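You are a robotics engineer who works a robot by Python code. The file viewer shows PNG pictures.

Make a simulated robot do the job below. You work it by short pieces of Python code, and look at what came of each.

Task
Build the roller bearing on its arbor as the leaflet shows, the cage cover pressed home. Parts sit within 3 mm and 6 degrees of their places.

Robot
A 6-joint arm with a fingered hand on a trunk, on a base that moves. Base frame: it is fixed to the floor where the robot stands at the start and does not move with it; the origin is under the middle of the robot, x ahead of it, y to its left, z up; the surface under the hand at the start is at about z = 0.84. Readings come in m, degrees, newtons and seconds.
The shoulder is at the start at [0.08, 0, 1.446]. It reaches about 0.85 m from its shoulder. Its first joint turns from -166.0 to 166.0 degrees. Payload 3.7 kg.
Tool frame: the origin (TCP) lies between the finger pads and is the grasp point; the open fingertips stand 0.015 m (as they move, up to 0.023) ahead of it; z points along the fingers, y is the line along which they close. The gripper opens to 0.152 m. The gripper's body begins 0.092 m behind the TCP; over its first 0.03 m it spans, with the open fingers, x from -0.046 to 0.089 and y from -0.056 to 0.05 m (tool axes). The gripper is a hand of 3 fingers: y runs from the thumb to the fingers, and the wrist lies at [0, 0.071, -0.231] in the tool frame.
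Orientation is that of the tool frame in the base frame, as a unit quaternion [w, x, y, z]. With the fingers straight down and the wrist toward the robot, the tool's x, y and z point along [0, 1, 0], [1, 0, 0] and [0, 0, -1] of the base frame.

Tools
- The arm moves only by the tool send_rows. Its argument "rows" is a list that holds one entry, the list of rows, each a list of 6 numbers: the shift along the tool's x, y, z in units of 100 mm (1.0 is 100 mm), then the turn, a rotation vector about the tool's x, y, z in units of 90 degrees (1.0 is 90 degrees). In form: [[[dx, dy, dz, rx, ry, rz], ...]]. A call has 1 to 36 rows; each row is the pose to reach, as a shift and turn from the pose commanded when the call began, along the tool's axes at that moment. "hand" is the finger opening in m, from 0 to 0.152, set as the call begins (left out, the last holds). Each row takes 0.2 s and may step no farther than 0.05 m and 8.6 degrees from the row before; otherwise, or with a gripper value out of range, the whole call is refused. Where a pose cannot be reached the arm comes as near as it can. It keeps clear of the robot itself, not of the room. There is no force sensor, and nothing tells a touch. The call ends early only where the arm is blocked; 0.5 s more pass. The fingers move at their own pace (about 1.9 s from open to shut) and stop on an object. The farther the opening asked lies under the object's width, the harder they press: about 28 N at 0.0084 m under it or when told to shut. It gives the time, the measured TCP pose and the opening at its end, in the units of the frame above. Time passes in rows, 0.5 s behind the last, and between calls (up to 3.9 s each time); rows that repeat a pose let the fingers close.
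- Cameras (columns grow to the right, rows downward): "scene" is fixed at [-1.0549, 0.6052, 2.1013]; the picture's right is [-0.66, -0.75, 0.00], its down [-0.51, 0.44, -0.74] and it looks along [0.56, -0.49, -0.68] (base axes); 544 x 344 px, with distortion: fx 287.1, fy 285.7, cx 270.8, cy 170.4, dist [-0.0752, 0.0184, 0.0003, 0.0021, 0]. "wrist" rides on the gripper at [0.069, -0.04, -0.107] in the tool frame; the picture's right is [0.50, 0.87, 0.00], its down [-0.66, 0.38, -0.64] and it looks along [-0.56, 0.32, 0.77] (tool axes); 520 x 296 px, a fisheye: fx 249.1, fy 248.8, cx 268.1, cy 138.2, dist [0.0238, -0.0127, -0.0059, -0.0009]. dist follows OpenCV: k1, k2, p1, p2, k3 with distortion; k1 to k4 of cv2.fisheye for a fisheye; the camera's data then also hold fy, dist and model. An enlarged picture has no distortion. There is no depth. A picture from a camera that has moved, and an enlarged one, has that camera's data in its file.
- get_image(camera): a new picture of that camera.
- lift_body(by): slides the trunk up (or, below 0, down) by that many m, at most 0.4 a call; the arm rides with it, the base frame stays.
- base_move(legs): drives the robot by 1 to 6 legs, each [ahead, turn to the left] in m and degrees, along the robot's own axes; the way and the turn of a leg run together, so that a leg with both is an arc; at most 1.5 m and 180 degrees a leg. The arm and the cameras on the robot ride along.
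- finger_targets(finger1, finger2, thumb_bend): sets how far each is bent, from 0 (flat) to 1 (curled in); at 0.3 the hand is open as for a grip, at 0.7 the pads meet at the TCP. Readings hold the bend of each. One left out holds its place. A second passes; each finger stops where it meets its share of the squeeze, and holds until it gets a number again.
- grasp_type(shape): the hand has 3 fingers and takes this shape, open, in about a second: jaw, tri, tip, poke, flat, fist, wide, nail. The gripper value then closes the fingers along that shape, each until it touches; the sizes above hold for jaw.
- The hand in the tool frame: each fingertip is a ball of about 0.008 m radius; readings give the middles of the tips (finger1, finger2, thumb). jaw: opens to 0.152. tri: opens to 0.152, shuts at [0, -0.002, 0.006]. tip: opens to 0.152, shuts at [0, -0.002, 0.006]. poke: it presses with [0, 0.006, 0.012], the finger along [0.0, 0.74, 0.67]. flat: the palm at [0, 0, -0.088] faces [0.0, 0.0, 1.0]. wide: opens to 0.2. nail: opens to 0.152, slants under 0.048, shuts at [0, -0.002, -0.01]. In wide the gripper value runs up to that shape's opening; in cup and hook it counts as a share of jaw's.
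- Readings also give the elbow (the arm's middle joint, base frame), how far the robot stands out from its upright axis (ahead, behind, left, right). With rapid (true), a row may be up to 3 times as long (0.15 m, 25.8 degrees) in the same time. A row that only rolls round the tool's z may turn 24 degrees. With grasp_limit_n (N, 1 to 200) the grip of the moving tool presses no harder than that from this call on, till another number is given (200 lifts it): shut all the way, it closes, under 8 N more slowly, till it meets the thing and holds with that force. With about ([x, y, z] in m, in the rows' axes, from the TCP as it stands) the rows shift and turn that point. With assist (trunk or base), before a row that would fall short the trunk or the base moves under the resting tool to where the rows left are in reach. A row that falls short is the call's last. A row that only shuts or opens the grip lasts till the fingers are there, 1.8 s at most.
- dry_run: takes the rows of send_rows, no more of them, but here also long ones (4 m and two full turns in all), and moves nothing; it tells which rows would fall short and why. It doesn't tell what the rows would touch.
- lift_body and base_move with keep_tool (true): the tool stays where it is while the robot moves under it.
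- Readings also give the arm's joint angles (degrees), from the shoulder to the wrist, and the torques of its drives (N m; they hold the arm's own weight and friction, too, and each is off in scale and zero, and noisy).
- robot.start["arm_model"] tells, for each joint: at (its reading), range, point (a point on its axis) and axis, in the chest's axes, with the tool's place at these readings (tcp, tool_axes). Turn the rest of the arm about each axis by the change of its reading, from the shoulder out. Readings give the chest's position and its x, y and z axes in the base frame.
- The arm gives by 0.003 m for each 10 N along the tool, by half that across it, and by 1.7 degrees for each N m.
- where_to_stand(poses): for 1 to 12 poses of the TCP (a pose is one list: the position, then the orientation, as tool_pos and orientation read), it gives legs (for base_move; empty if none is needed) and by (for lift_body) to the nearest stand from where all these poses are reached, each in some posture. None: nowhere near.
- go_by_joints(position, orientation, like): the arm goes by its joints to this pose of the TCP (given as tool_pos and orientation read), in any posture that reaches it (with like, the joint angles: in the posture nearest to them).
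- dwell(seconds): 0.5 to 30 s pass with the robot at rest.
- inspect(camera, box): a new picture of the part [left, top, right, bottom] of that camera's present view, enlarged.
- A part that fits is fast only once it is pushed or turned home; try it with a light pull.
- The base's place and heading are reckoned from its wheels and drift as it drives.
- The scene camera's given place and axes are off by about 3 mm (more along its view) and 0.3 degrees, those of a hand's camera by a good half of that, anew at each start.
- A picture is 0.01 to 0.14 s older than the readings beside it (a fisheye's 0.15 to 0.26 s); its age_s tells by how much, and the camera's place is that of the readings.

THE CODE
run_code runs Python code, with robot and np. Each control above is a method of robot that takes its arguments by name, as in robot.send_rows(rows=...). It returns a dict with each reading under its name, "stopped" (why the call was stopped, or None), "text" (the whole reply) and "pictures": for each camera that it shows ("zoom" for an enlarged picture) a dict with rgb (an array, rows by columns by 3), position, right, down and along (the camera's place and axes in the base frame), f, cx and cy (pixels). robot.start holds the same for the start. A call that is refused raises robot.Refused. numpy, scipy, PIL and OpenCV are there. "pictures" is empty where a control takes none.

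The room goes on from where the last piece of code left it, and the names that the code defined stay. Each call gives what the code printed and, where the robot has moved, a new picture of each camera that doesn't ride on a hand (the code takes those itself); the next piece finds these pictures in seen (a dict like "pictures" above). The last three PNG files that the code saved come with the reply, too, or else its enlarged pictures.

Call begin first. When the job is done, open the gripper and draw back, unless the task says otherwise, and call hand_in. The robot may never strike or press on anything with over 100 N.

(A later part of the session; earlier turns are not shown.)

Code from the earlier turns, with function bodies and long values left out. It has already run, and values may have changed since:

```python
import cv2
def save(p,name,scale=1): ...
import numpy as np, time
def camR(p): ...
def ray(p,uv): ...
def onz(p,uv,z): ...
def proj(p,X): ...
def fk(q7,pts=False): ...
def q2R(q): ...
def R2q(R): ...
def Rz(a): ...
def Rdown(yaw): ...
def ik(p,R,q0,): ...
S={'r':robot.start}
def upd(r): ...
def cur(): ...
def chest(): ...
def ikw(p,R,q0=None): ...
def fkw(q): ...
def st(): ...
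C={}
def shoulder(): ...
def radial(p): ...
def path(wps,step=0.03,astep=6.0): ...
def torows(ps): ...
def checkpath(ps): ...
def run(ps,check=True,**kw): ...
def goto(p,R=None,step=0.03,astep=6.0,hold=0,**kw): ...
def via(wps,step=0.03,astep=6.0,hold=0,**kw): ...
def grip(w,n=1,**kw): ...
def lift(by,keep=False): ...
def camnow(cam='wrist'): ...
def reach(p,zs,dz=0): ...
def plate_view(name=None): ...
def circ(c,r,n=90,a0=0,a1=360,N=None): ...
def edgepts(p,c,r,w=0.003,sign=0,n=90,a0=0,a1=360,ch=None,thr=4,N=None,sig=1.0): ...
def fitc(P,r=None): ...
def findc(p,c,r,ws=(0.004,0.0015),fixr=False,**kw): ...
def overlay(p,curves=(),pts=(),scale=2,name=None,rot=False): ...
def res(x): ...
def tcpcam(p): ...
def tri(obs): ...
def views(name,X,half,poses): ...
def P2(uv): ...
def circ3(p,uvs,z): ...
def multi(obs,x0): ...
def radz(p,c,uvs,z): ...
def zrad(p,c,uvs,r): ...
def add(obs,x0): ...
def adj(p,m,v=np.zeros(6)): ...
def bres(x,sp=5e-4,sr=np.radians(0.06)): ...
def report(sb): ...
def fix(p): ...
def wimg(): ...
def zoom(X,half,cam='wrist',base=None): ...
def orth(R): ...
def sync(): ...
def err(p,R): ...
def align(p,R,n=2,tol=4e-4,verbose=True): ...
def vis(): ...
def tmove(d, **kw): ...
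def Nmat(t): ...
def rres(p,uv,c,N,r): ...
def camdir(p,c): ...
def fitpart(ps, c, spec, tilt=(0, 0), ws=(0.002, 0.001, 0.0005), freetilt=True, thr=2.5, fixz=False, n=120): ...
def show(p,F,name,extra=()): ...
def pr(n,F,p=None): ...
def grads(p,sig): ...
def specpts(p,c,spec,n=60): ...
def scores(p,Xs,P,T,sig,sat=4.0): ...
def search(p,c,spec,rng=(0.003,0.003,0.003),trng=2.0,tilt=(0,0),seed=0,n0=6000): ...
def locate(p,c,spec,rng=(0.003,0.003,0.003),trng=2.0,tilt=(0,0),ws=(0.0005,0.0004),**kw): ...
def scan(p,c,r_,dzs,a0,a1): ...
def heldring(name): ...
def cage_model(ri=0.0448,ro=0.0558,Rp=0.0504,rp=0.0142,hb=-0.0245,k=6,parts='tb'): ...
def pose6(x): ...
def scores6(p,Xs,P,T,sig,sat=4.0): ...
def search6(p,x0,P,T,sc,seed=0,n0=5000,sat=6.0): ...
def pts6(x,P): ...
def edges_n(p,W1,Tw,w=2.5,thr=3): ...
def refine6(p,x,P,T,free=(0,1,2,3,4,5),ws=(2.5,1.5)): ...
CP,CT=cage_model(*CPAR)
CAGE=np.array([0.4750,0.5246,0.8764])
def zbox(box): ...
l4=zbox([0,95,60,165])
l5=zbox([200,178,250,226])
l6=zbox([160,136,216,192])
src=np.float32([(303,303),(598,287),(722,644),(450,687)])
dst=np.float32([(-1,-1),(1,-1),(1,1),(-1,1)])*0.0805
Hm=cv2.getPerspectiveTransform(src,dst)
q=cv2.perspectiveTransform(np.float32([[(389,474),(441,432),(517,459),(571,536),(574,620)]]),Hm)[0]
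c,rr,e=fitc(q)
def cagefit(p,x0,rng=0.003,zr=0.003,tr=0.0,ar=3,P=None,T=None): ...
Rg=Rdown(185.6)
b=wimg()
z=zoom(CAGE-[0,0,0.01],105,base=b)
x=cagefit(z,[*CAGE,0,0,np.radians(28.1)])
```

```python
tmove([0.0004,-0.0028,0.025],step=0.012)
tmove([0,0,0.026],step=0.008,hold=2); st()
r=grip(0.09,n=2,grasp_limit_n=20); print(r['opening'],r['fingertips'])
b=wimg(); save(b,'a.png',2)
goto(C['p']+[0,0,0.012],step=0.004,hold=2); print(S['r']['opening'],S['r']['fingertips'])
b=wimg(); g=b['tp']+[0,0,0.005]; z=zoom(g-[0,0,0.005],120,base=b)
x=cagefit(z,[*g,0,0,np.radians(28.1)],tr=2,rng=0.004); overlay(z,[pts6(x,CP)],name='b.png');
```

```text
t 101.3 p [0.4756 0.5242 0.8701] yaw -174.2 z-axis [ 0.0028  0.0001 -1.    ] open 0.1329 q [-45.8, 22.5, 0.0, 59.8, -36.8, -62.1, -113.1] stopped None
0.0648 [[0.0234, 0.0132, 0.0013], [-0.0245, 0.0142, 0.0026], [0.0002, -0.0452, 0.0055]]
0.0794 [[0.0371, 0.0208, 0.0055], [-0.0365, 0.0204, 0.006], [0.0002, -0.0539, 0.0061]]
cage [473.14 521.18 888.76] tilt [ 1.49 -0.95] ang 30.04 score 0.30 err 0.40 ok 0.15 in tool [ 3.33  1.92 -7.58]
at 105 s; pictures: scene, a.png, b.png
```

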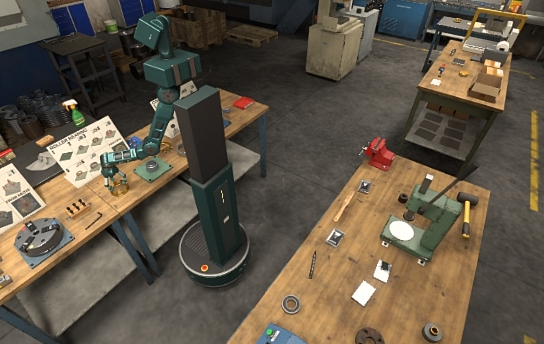

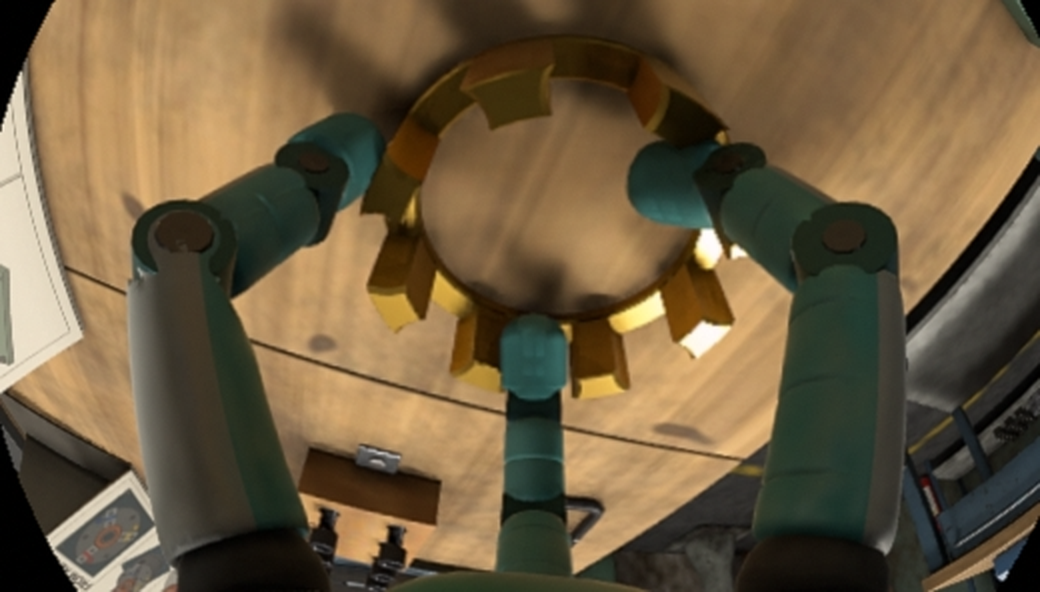

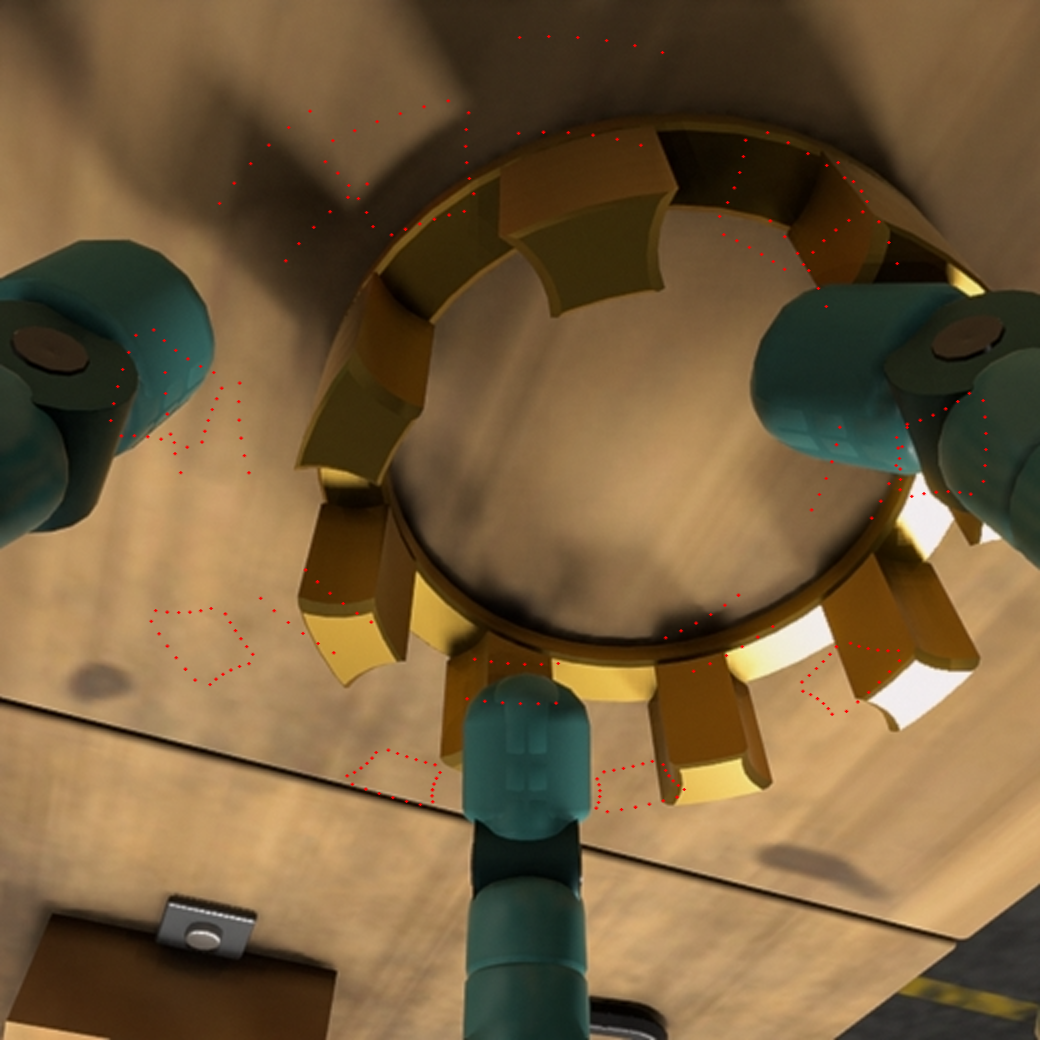

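```python
goto(C['p']+[0,0,0.045],step=0.006,hold=1)
r=grip(0.15,n=2); print(r['opening'],r['fingertips'],r['bend'])
b=wimg(); z=zoom(CAGE+[-0.02,0,-0.01],110,base=b)
x=cagefit(z,[*(CAGE+[-0.02,-0.002,0]),0,0,np.radians(28.1)],rng=0.007,zr=0.001,ar=8); 
x=cagefit(z,x); overlay(z,[pts6(x,CP)],name='a.png');
```

```text
0.0835 [[0.0356, 0.0205, 0.0106], [-0.0357, 0.0206, 0.0113], [0.0003, -0.0848, 0.006]] [0.52, 0.52, 0.32]
cage [446.77 527.47 875.49] tilt [0. 0.] ang 18.21 score 0.35 err 0.39 ok 0.17 in tool [-6.72 27.53 49.62]
cage [446.12 529.37 875.05] tilt [0. 0.] ang 17.96 score 0.35 err 0.52 ok 0.19 in tool [-8.68 28.   50.04]
at 115 s; pictures: scene, a.png
```

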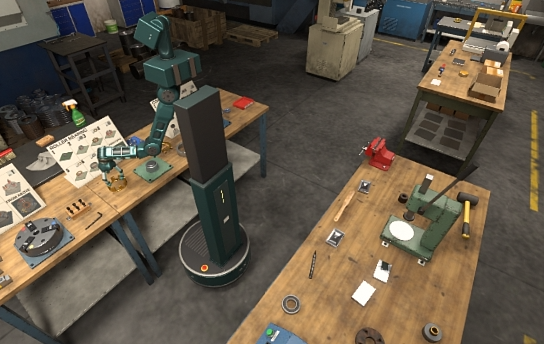

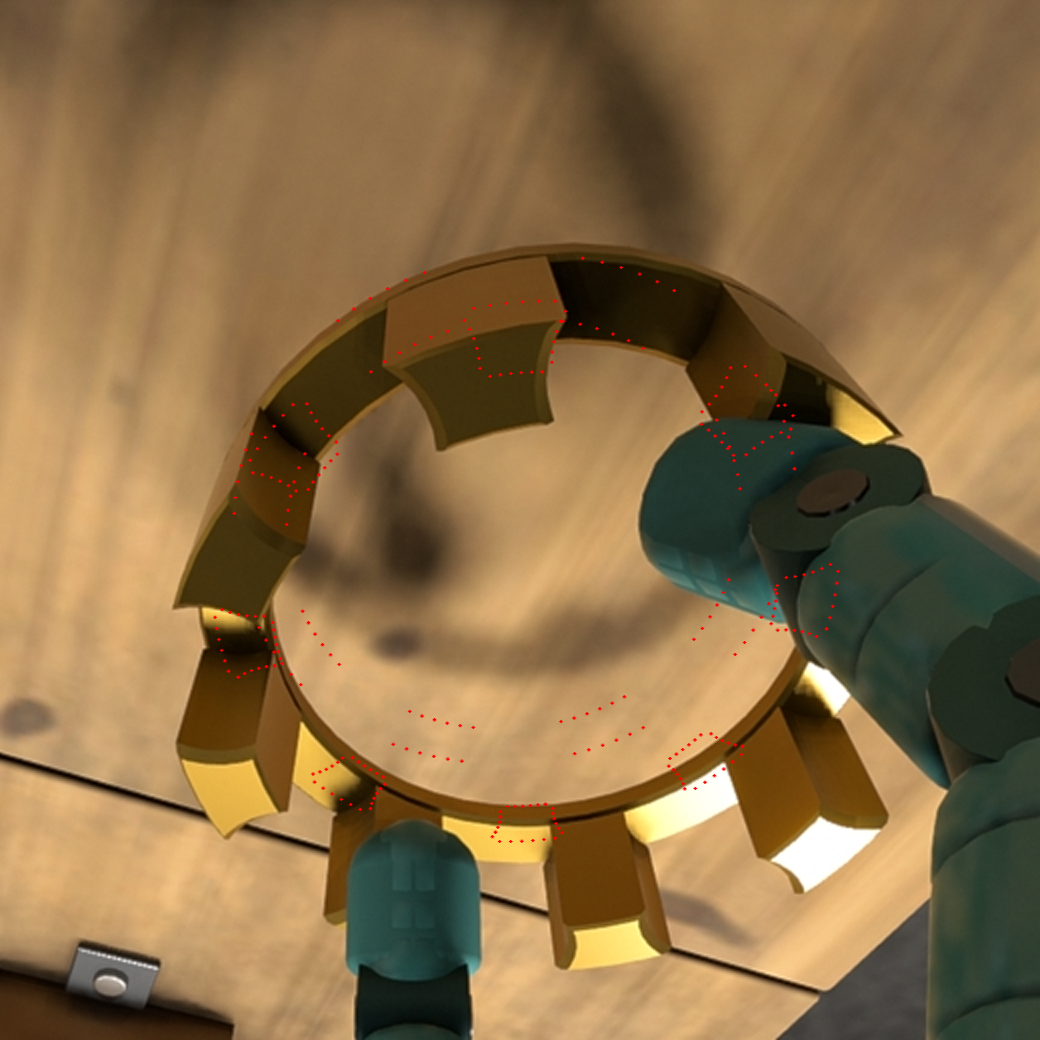

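```python
best=[]
for zz_ in (0.905,0.912,0.919):
    for sd in (0,1):
        x,s=search6(z,[0.455,0.522,zz_,0,0,np.radians(28.1)],CP,CT,[.006,.006,.005,.07,.07,.05],seed=sd,n0=12000); best.append((s,x))
best.sort(key=lambda t:-t[0]); print([round(s,2) for s,x in best])
x=cagefit(z,best[0][1],tr=1.5,ar=1); overlay(z,[pts6(x,CP)],name='a.png')
zs=zoom(x[:3],42,cam='scene'); save(zs,'b.png',2); save(b,'c.png',2); st()
```

```text
[np.float64(0.68), np.float64(0.68), np.float64(0.67), np.float64(0.67), np.float64(0.47), np.float64(0.47)]
cage [450.37 520.66 917.69] tilt [-0.28 -0.14] ang 28.03 score 0.68 err 0.26 ok 0.61 in tool [ 0.66 24.34  7.49]
t 114.5 p [0.4738 0.5243 0.9267] yaw -174.3 z-axis [ 0.0073 -0.0039 -1.    ] open 0.0835 q [-46.1, 20.5, 0.0, 75.0, -33.9, -73.1, -121.1] stopped None
at 117 s; pictures: a.png, b.png, c.png
```

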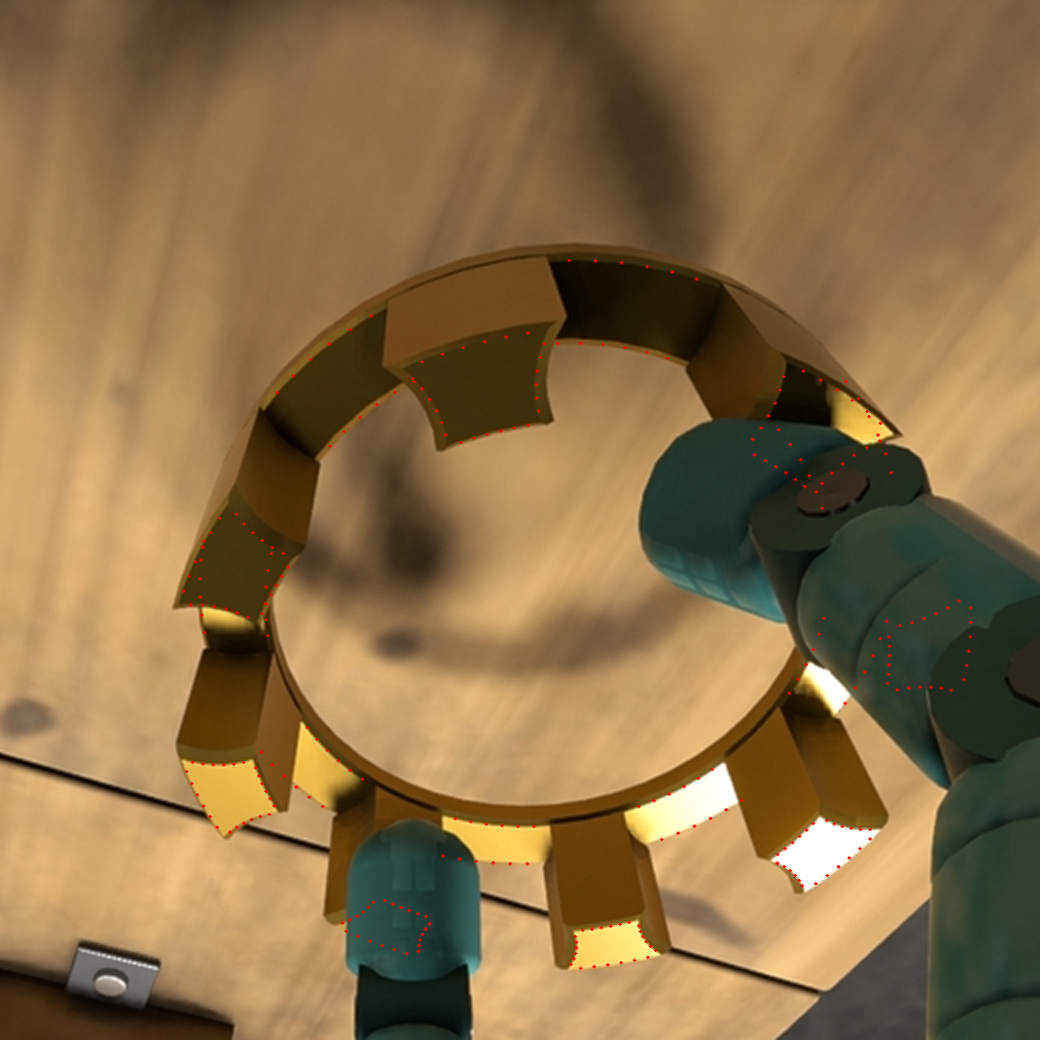

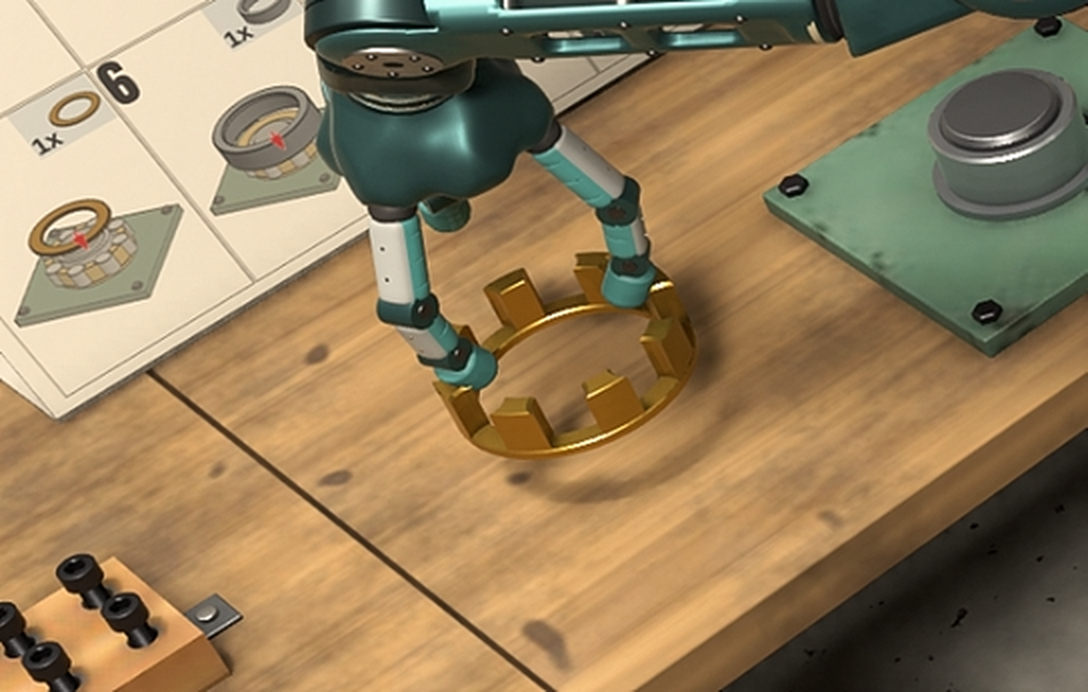

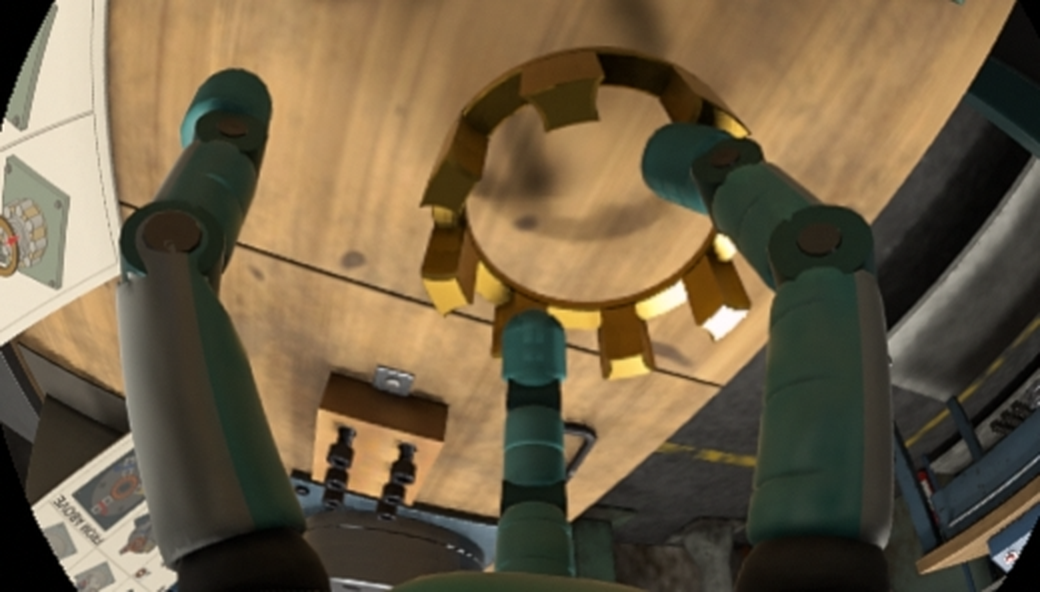

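```python
goto(C['p']+[0,0,-0.039],step=0.004,hold=2); st(); print(S['r']['fingertips'])
b=wimg(); z=zoom(x[:3]-[0,0,0.045],110,base=b)
x=cagefit(z,x-[0,0,0.039,0,0,0],tr=2); overlay(z,[pts6(x,CP)],name='a.png')
```

```text
t 121.2 p [0.4768 0.5247 0.8879] yaw -174.3 z-axis [ 0.0073 -0.0039 -1.    ] open 0.0758 q [-45.9, 21.6, 0.0, 65.1, -35.7, -65.7, -116.0] stopped None
[[0.0363, 0.0208, 0.0133], [-0.0352, 0.0209, 0.012], [0.0003, -0.0848, 0.006]]
cage [452.09 521.83 879.79] tilt [0.02 0.07] ang 28.03 score 0.67 err 0.24 ok 0.62 in tool [ 0.74 24.23  8.62]
at 122 s; pictures: scene, a.png
```

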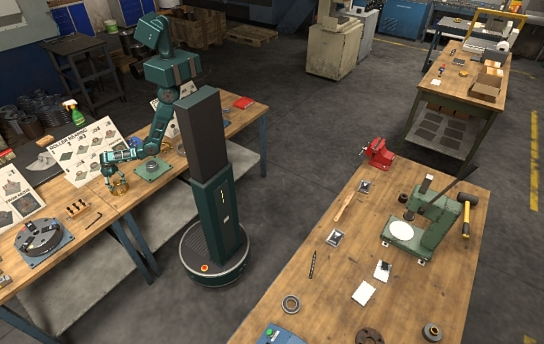

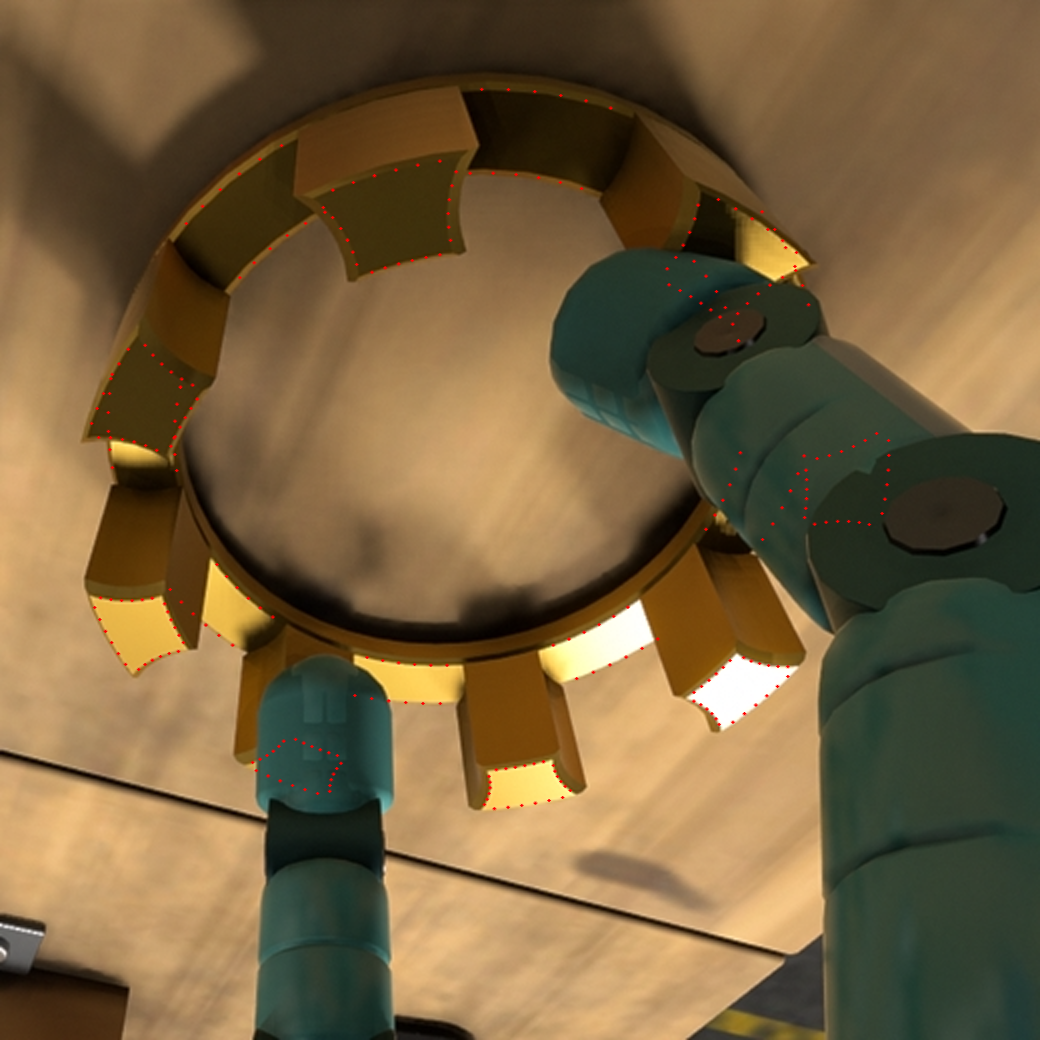

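```python
goto(C['p']+[0,0,-0.004],step=0.002,hold=2); st()
r=upd(robot.finger_targets(finger1=0.62,finger2=0.62)); print(r['bend'],r['fingertips'],r['opening'])
b=wimg(); save(b,'b.png',2); z=zoom(x[:3]-[0,0,0.01],110,base=b)
x=cagefit(z,x-[0,0,0.003,0,0,0],tr=1); overlay(z,[pts6(x,CP)],name='a.png')
```

```text
t 124.4 p [0.4759 0.5248 0.8845] yaw -174.3 z-axis [ 0.0071 -0.0011 -1.    ] open 0.0751 q [-46.0, 21.8, 0.0, 64.0, -35.9, -65.0, -115.3] stopped None
[0.52, 0.52, 0.33] [[0.0344, 0.0203, 0.0102], [-0.0359, 0.0196, 0.0108], [0.0004, -0.0838, 0.0064]] 0.0955
cage [451.46 521.89 876.95] tilt [-0.03  0.12] ang 28.13 score 0.66 err 0.26 ok 0.65 in tool [ 0.77 24.    7.68]
at 125 s; pictures: scene, b.png, a.png
```

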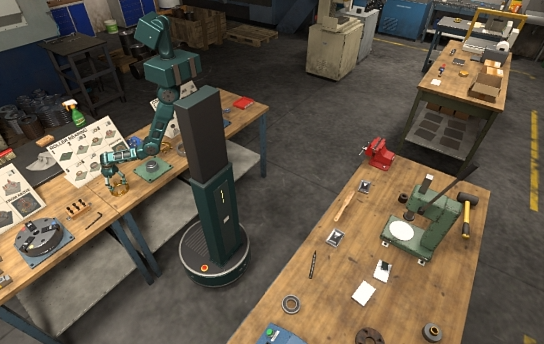

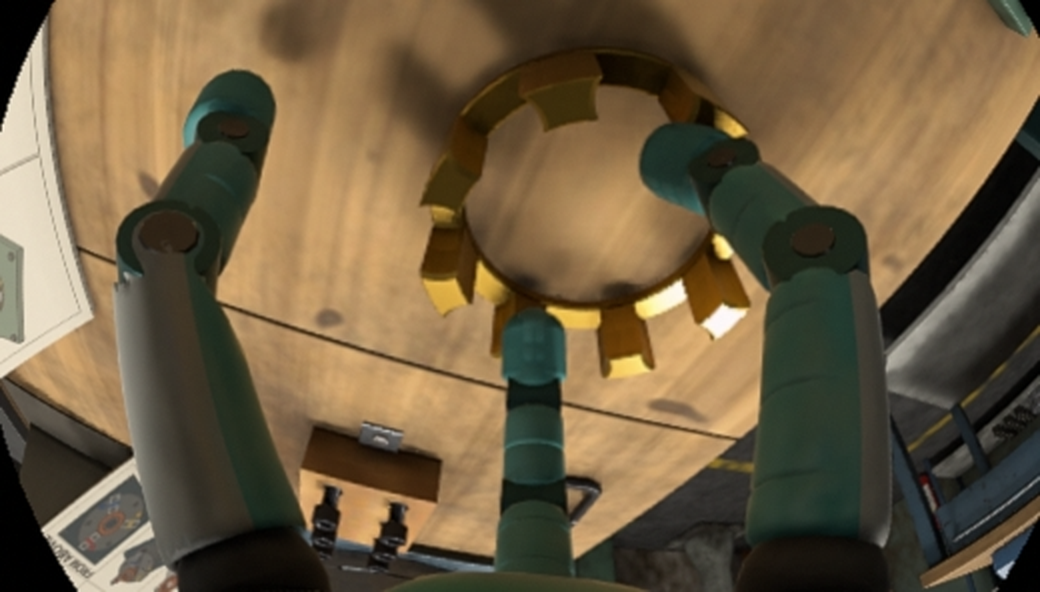

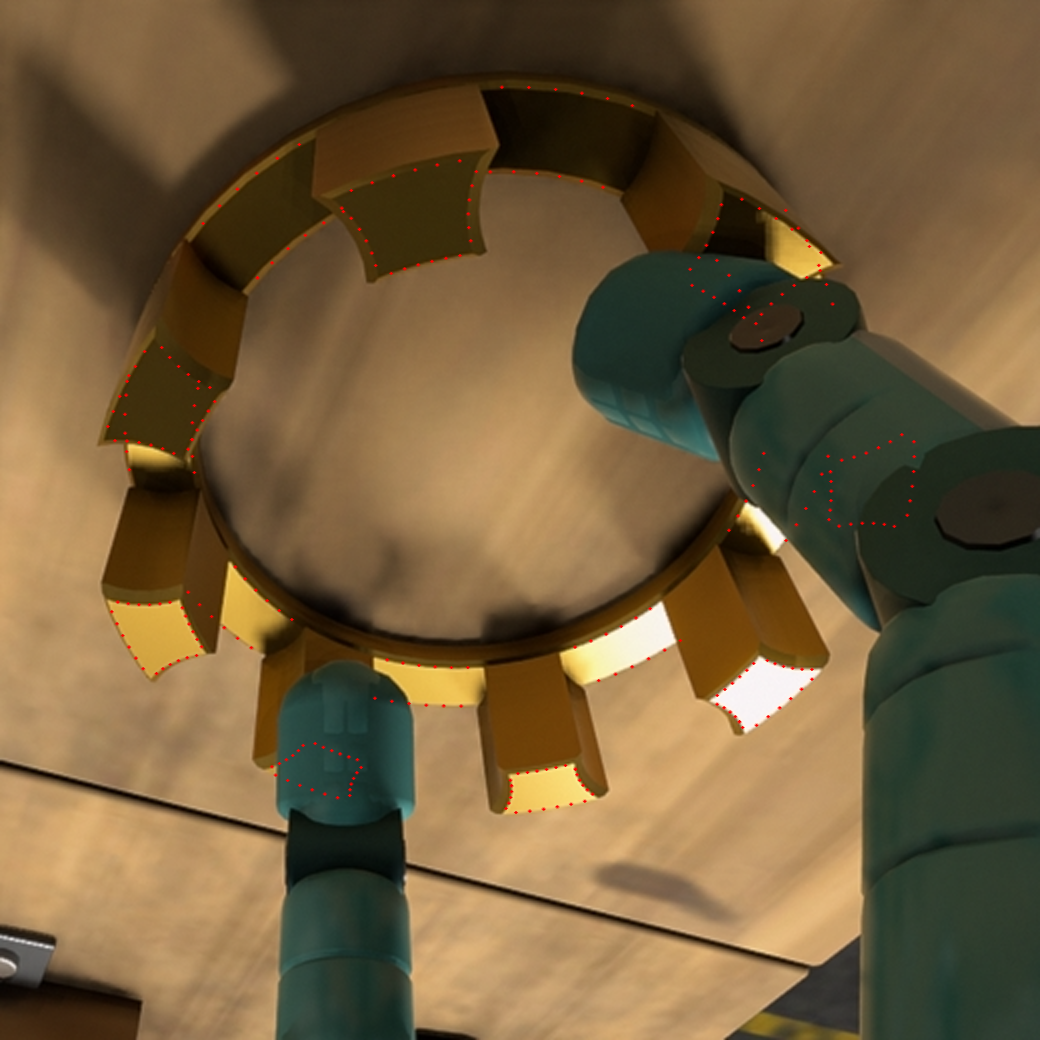

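```python
r=upd(robot.dwell(seconds=1.0)); print(r['bend'],r['fingertips'],r['opening'])
if r['bend'][0]<0.58:
    r=upd(robot.finger_targets(finger1=0.62,finger2=0.62)); print(r['bend'],r['fingertips'],r['opening'])
b=wimg(); save(b,'b.png',2); z=zoom(x[:3]-[0,0,0.01],110,base=b)
x=cagefit(z,x,tr=1)
```

```text
[0.52, 0.52, 0.33] [[0.0344, 0.0203, 0.0102], [-0.0359, 0.0196, 0.0108], [0.0004, -0.0838, 0.0064]] 0.0955
[0.6, 0.6, 0.33] [[0.0231, 0.0132, 0.0073], [-0.0222, 0.0129, 0.0081], [0.0004, -0.0838, 0.0064]] 0.0846
cage [451.26 521.39 876.8 ] tilt [0.16 0.09] ang 28.19 score 0.70 err 0.23 ok 0.66 in tool [ 0.78 24.19  8.59]
at 127 s; pictures: scene, b.png
```

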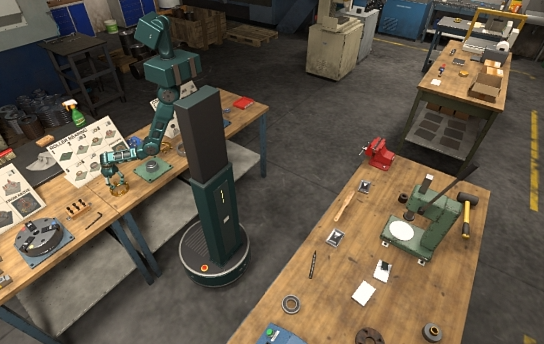

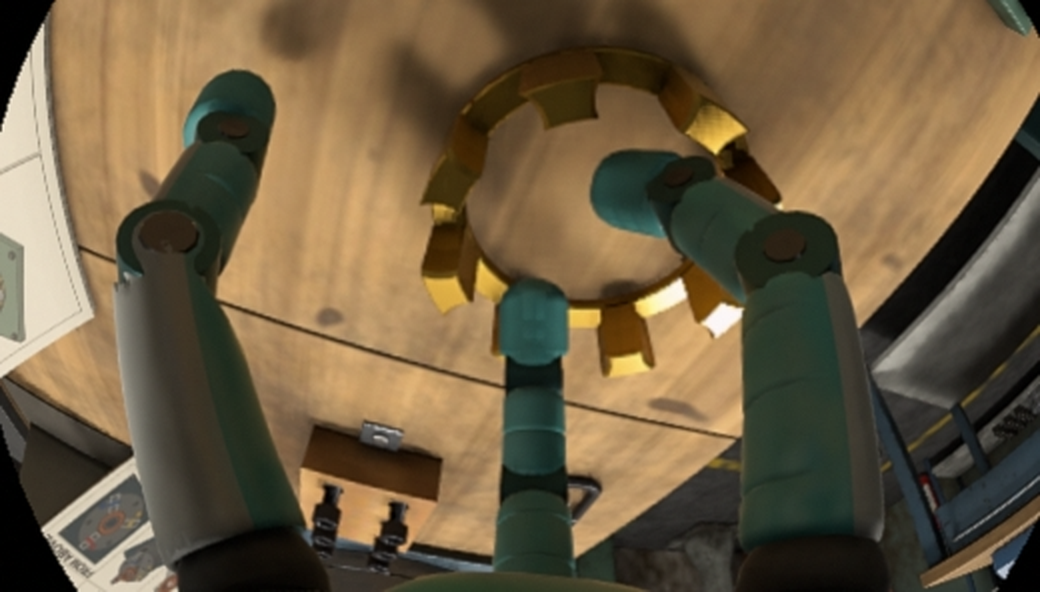

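```python
goto(C['p']+[0,0,0.010],step=0.004,hold=2)
b=wimg(); z=zoom(x[:3]-[0,0,0.01],110,base=b); x=cagefit(z,x,zr=0.008)
assert x[2]<0.8785
goto(C['p']+[0,0,0.05],step=0.012,hold=1)
r=grip(0.152,n=2); print(r['bend'],r['fingertips'])
for f,t in [(0.40,0.22),(0.40,0.22),(0.45,0.26),(0.50,0.30),(0.55,0.34),(0.40,0.18),(0.40,0.15)]:
    r=upd(robot.finger_targets(finger1=f,finger2=f,thumb_bend=t)); print(f,t,r['bend'],r['fingertips'],r['opening'])
b=wimg(); save(b,'b.png',2)
```

```text
cage [451.44 521.01 876.12] tilt [0.16 0.09] ang 28.16 score 0.70 err 0.24 ok 0.64 in tool [ 0.56 24.62 19.21]
[0.3, 0.3, 0.3] [[0.0733, 0.0418, 0.0066], [-0.073, 0.0428, 0.006], [-0.0008, -0.0853, 0.0062]]
0.4 0.22 [0.35, 0.37, 0.27] [[0.0663, 0.0369, 0.0068], [-0.0614, 0.0351, 0.0073], [-0.0002, -0.0944, 0.0022]] 0.1314
0.4 0.22 [0.4, 0.4, 0.3] [[0.0564, 0.0336, 0.0058], [-0.0571, 0.033, 0.0066], [-0.0003, -0.0957, 0.0015]] 0.1243
0.45 0.26 [0.45, 0.45, 0.32] [[0.0497, 0.0284, 0.0063], [-0.0478, 0.0285, 0.006], [-0.0006, -0.0913, 0.0026]] 0.1134
0.5 0.3 [0.5, 0.5, 0.3] [[0.0403, 0.0228, 0.0054], [-0.04, 0.0235, 0.0063], [-0.0001, -0.0896, 0.0052]] 0.1046
0.55 0.34 [0.55, 0.55, 0.35] [[0.0324, 0.0184, 0.0059], [-0.0313, 0.0192, 0.0058], [-0.0005, -0.0814, 0.0062]] 0.0895
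0.4 0.18 [0.4, 0.4, 0.19] [[0.0565, 0.033, 0.0052], [-0.056, 0.032, 0.007], [0.0006, -0.1016, -0.0025]] 0.1315
0.4 0.15 [0.4, 0.4, 0.28] [[0.0565, 0.033, 0.0052], [-0.056, 0.032, 0.007], [0.0002, -0.1029, -0.0041]] 0.1325
at 139 s; pictures: scene, b.png
```

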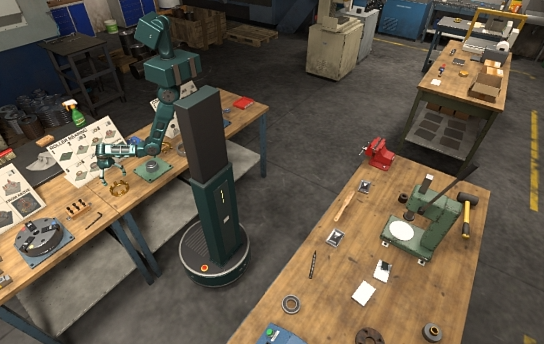

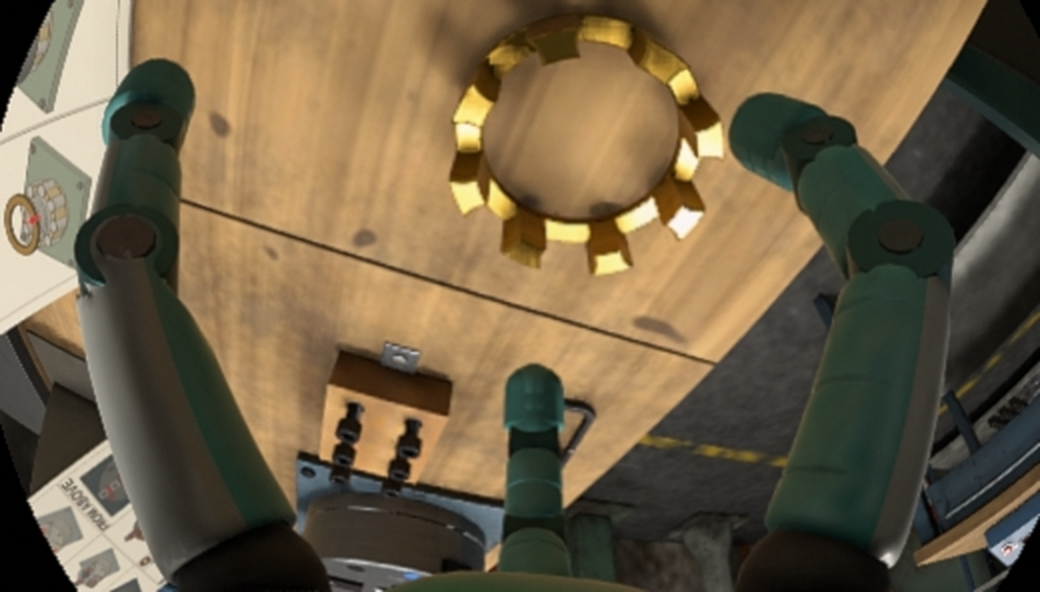

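```python
r=upd(robot.finger_targets(finger1=0.40,finger2=0.40,thumb_bend=0.26)); print(r['bend'],r['fingertips'])
r=upd(robot.finger_targets(finger1=0.40,finger2=0.40,thumb_bend=0.26)); print(r['bend'],r['fingertips'])
b=wimg(); z=zoom(x[:3]-[0,0,0.01],100,base=b); x=cagefit(z,x)
xt=z['tR'].T@(x[:3]-z['tp'])
tmove(xt-[0,-0.017,0.03],step=0.012,hold=3)
b=wimg(); z=zoom(x[:3]-[0,0,0.01],110,base=b); x=cagefit(z,x)
xt=z['tR'].T@(x[:3]-z['tp']); print(S['r']['fingertips'])
tmove(np.r_[xt[0],xt[1]+0.017,0.01],step=0.01)
tmove([0,0,xt[2]-0.01+0.006],step=0.008,hold=2)
b=wimg(); save(b,'b.png',2); z=zoom(x[:3]-[0,0,0.01],125,base=b); x=cagefit(z,x); overlay(z,[pts6(x,CP)],name='a.png'); print(S['r']['fingertips'])
```

```text
[0.4, 0.4, 0.31] [[0.0565, 0.033, 0.0052], [-0.056, 0.032, 0.007], [0.0001, -0.0895, 0.0041]]
[0.4, 0.4, 0.31] [[0.0565, 0.033, 0.0052], [-0.056, 0.032, 0.007], [-0.0001, -0.0915, 0.0038]]
cage [452.4  520.47 875.93] tilt [0.16 0.09] ang 28.17 score 0.91 err 0.24 ok 0.90 in tool [ 0.33 24.77 69.05]
cage [451.81 521.38 875.73] tilt [0.16 0.09] ang 28.15 score 0.87 err 0.26 ok 0.82 in tool [ -0.64 -18.78  30.15]
[[0.0565, 0.033, 0.0052], [-0.056, 0.032, 0.007], [-0.0001, -0.0915, 0.0038]]
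cage [452.66 520.99 875.08] tilt [0.16 0.09] ang 28.19 score 0.87 err 0.22 ok 0.83 in tool [  0.14 -17.12  -7.06]
[[0.0565, 0.033, 0.0052], [-0.056, 0.032, 0.007], [-0.0001, -0.0915, 0.0038]]
at 145 s; pictures: scene, b.png, a.png
```

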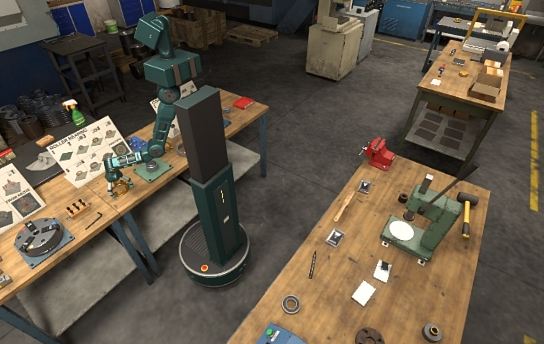

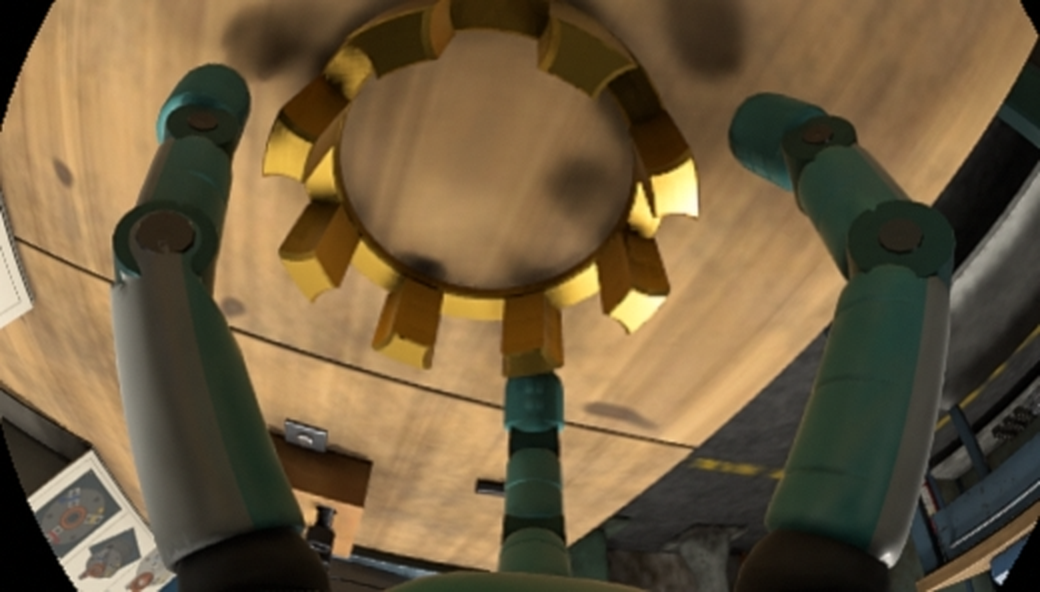

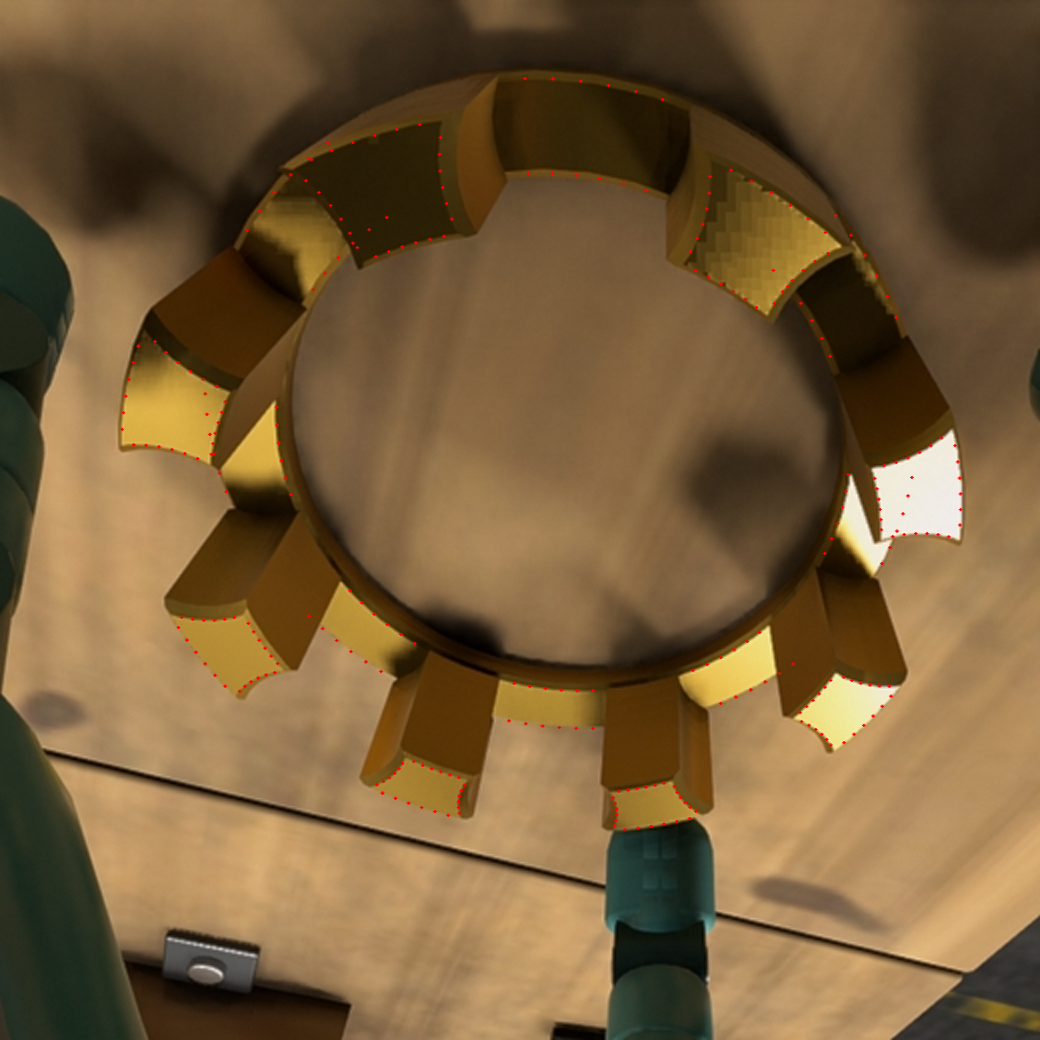

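```python
def ft(f1,f2,t):
    r=upd(robot.finger_targets(finger1=f1,finger2=f2,thumb_bend=t)); T=np.array(r['fingertips']); print((f1,f2,t),r['bend'],'radii',(np.hypot(T[:,0],T[:,1])*1e3).round(1),'z',T[:,2]*1e3); return r
def lookcage(name=None,**kw):
    global x
    b=wimg(); z=zoom(x[:3]-[0,0,0.01],125,base=b); x=cagefit(z,x,**kw)
    if name: overlay(z,[pts6(x,CP)],name=name)
    return z
ft(0.45,0.45,0.31); lookcage()
ft(0.48,0.48,0.34); lookcage()
ft(0.51,0.51,0.37); lookcage('a.png'); save(wimg(),'b.png',2)
```

```text
(0.45, 0.45, 0.31) [0.45, 0.45, 0.31] radii [56.4 55.1 86.2] z [5.7 6.7 5.6]
cage [452.69 521.09 875.53] tilt [0.16 0.09] ang 28.19 score 0.86 err 0.25 ok 0.83 in tool [  0.08 -17.04  -7.38]
(0.48, 0.48, 0.34) [0.48, 0.49, 0.32] radii [50.3 48.  86.2] z [6.1 6.4 5.6]
cage [454.96 520.78 875.67] tilt [0.16 0.09] ang 28.78 score 0.79 err 0.26 ok 0.77 in tool [  1.06 -20.48  -7.16]
(0.51, 0.51, 0.37) [0.49, 0.49, 0.36] radii [48.4 49.5 85.2] z [6.6 6.8 3.5]
cage [456.17 521.27 875.29] tilt [0.16 0.09] ang 28.78 score 0.81 err 0.24 ok 0.77 in tool [  0.95 -20.8   -6.7 ]
at 149 s; pictures: scene, a.png, b.png
```

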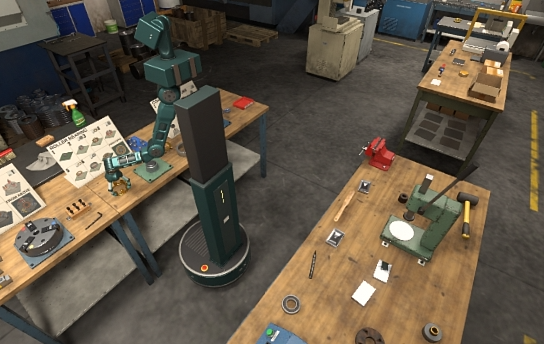

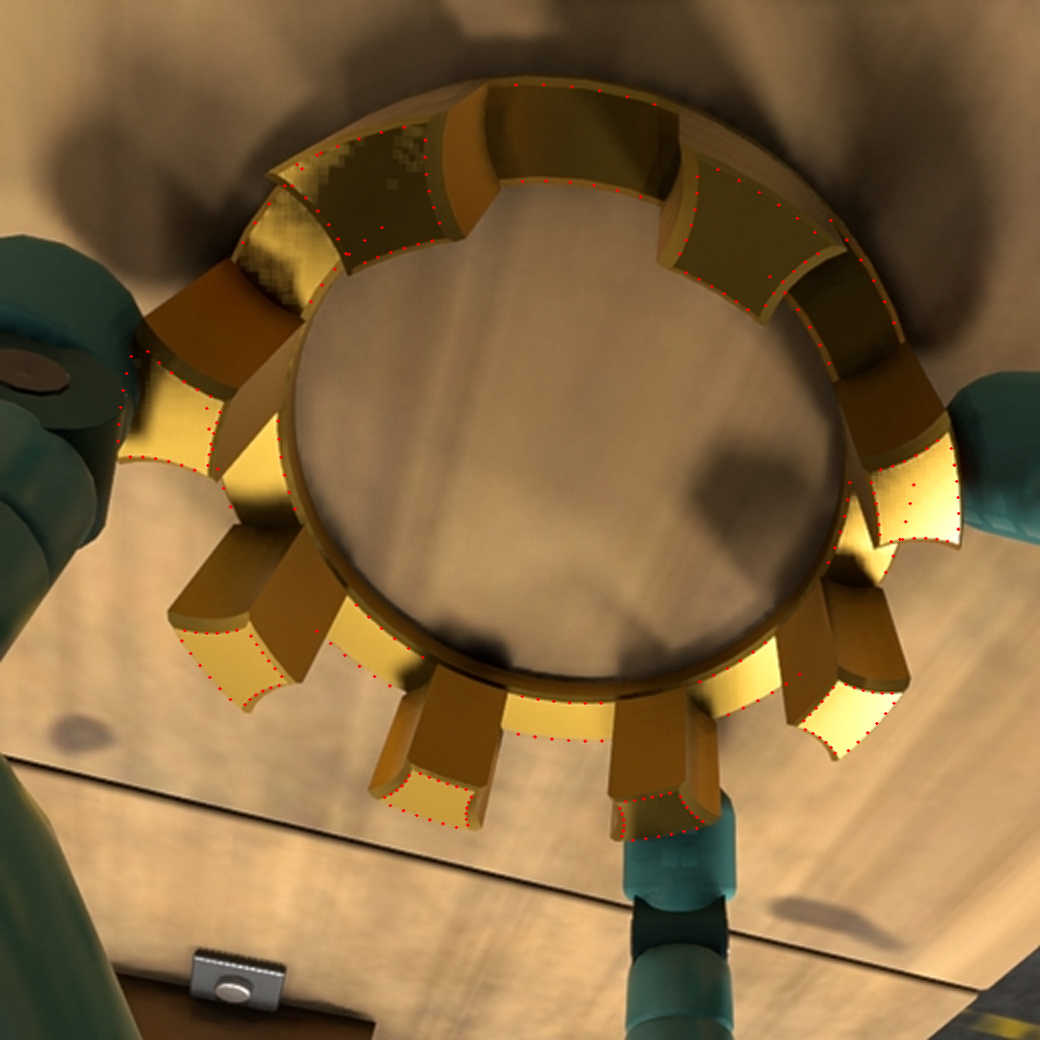

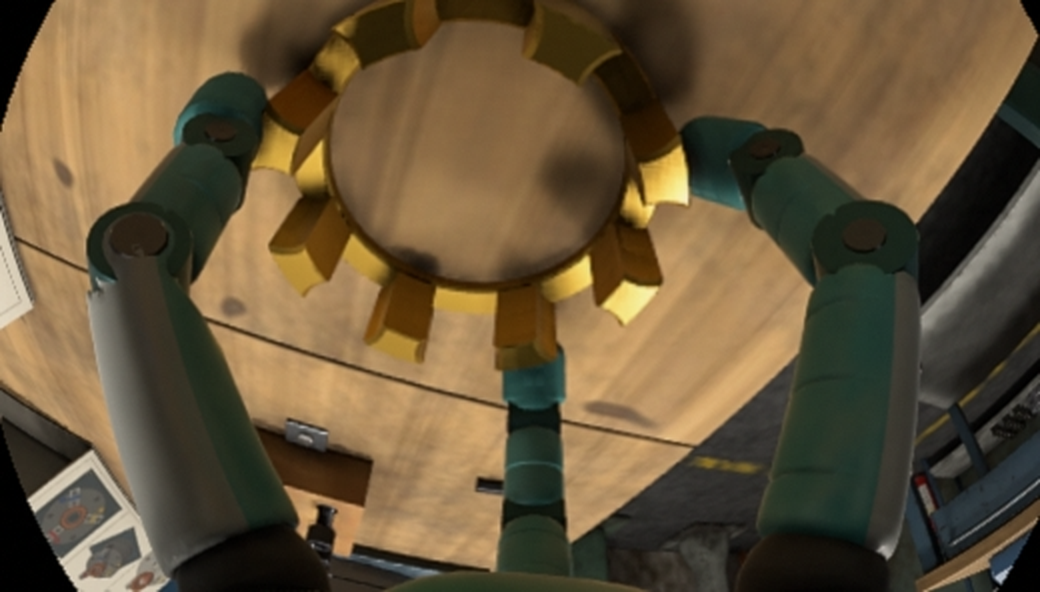

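```python
ft(0.52,0.52,0.40); lookcage()
goto(C['p']+[0,0,0.008],step=0.003,hold=3); x[2]+=0.007
z=lookcage('a.png',tr=2,zr=0.005); print(S['r']['fingertips'])
```

```text
(0.52, 0.52, 0.4) [0.48, 0.49, 0.37] radii [48.6 49.5 81.5] z [7.  6.8 3.9]
cage [455.25 521.11 876.95] tilt [0.16 0.09] ang 28.71 score 0.81 err 0.25 ok 0.76 in tool [  1.03 -19.91  -6.84]
cage [456.44 521.63 884.83] tilt [ 0.1  -0.13] ang 28.76 score 0.81 err 0.26 ok 0.75 in tool [  1.03 -19.69  -6.39]
[[0.0421, 0.0244, 0.0072], [-0.0429, 0.0247, 0.0068], [0.0002, -0.0815, 0.0039]]
at 151 s; pictures: scene, a.png
```

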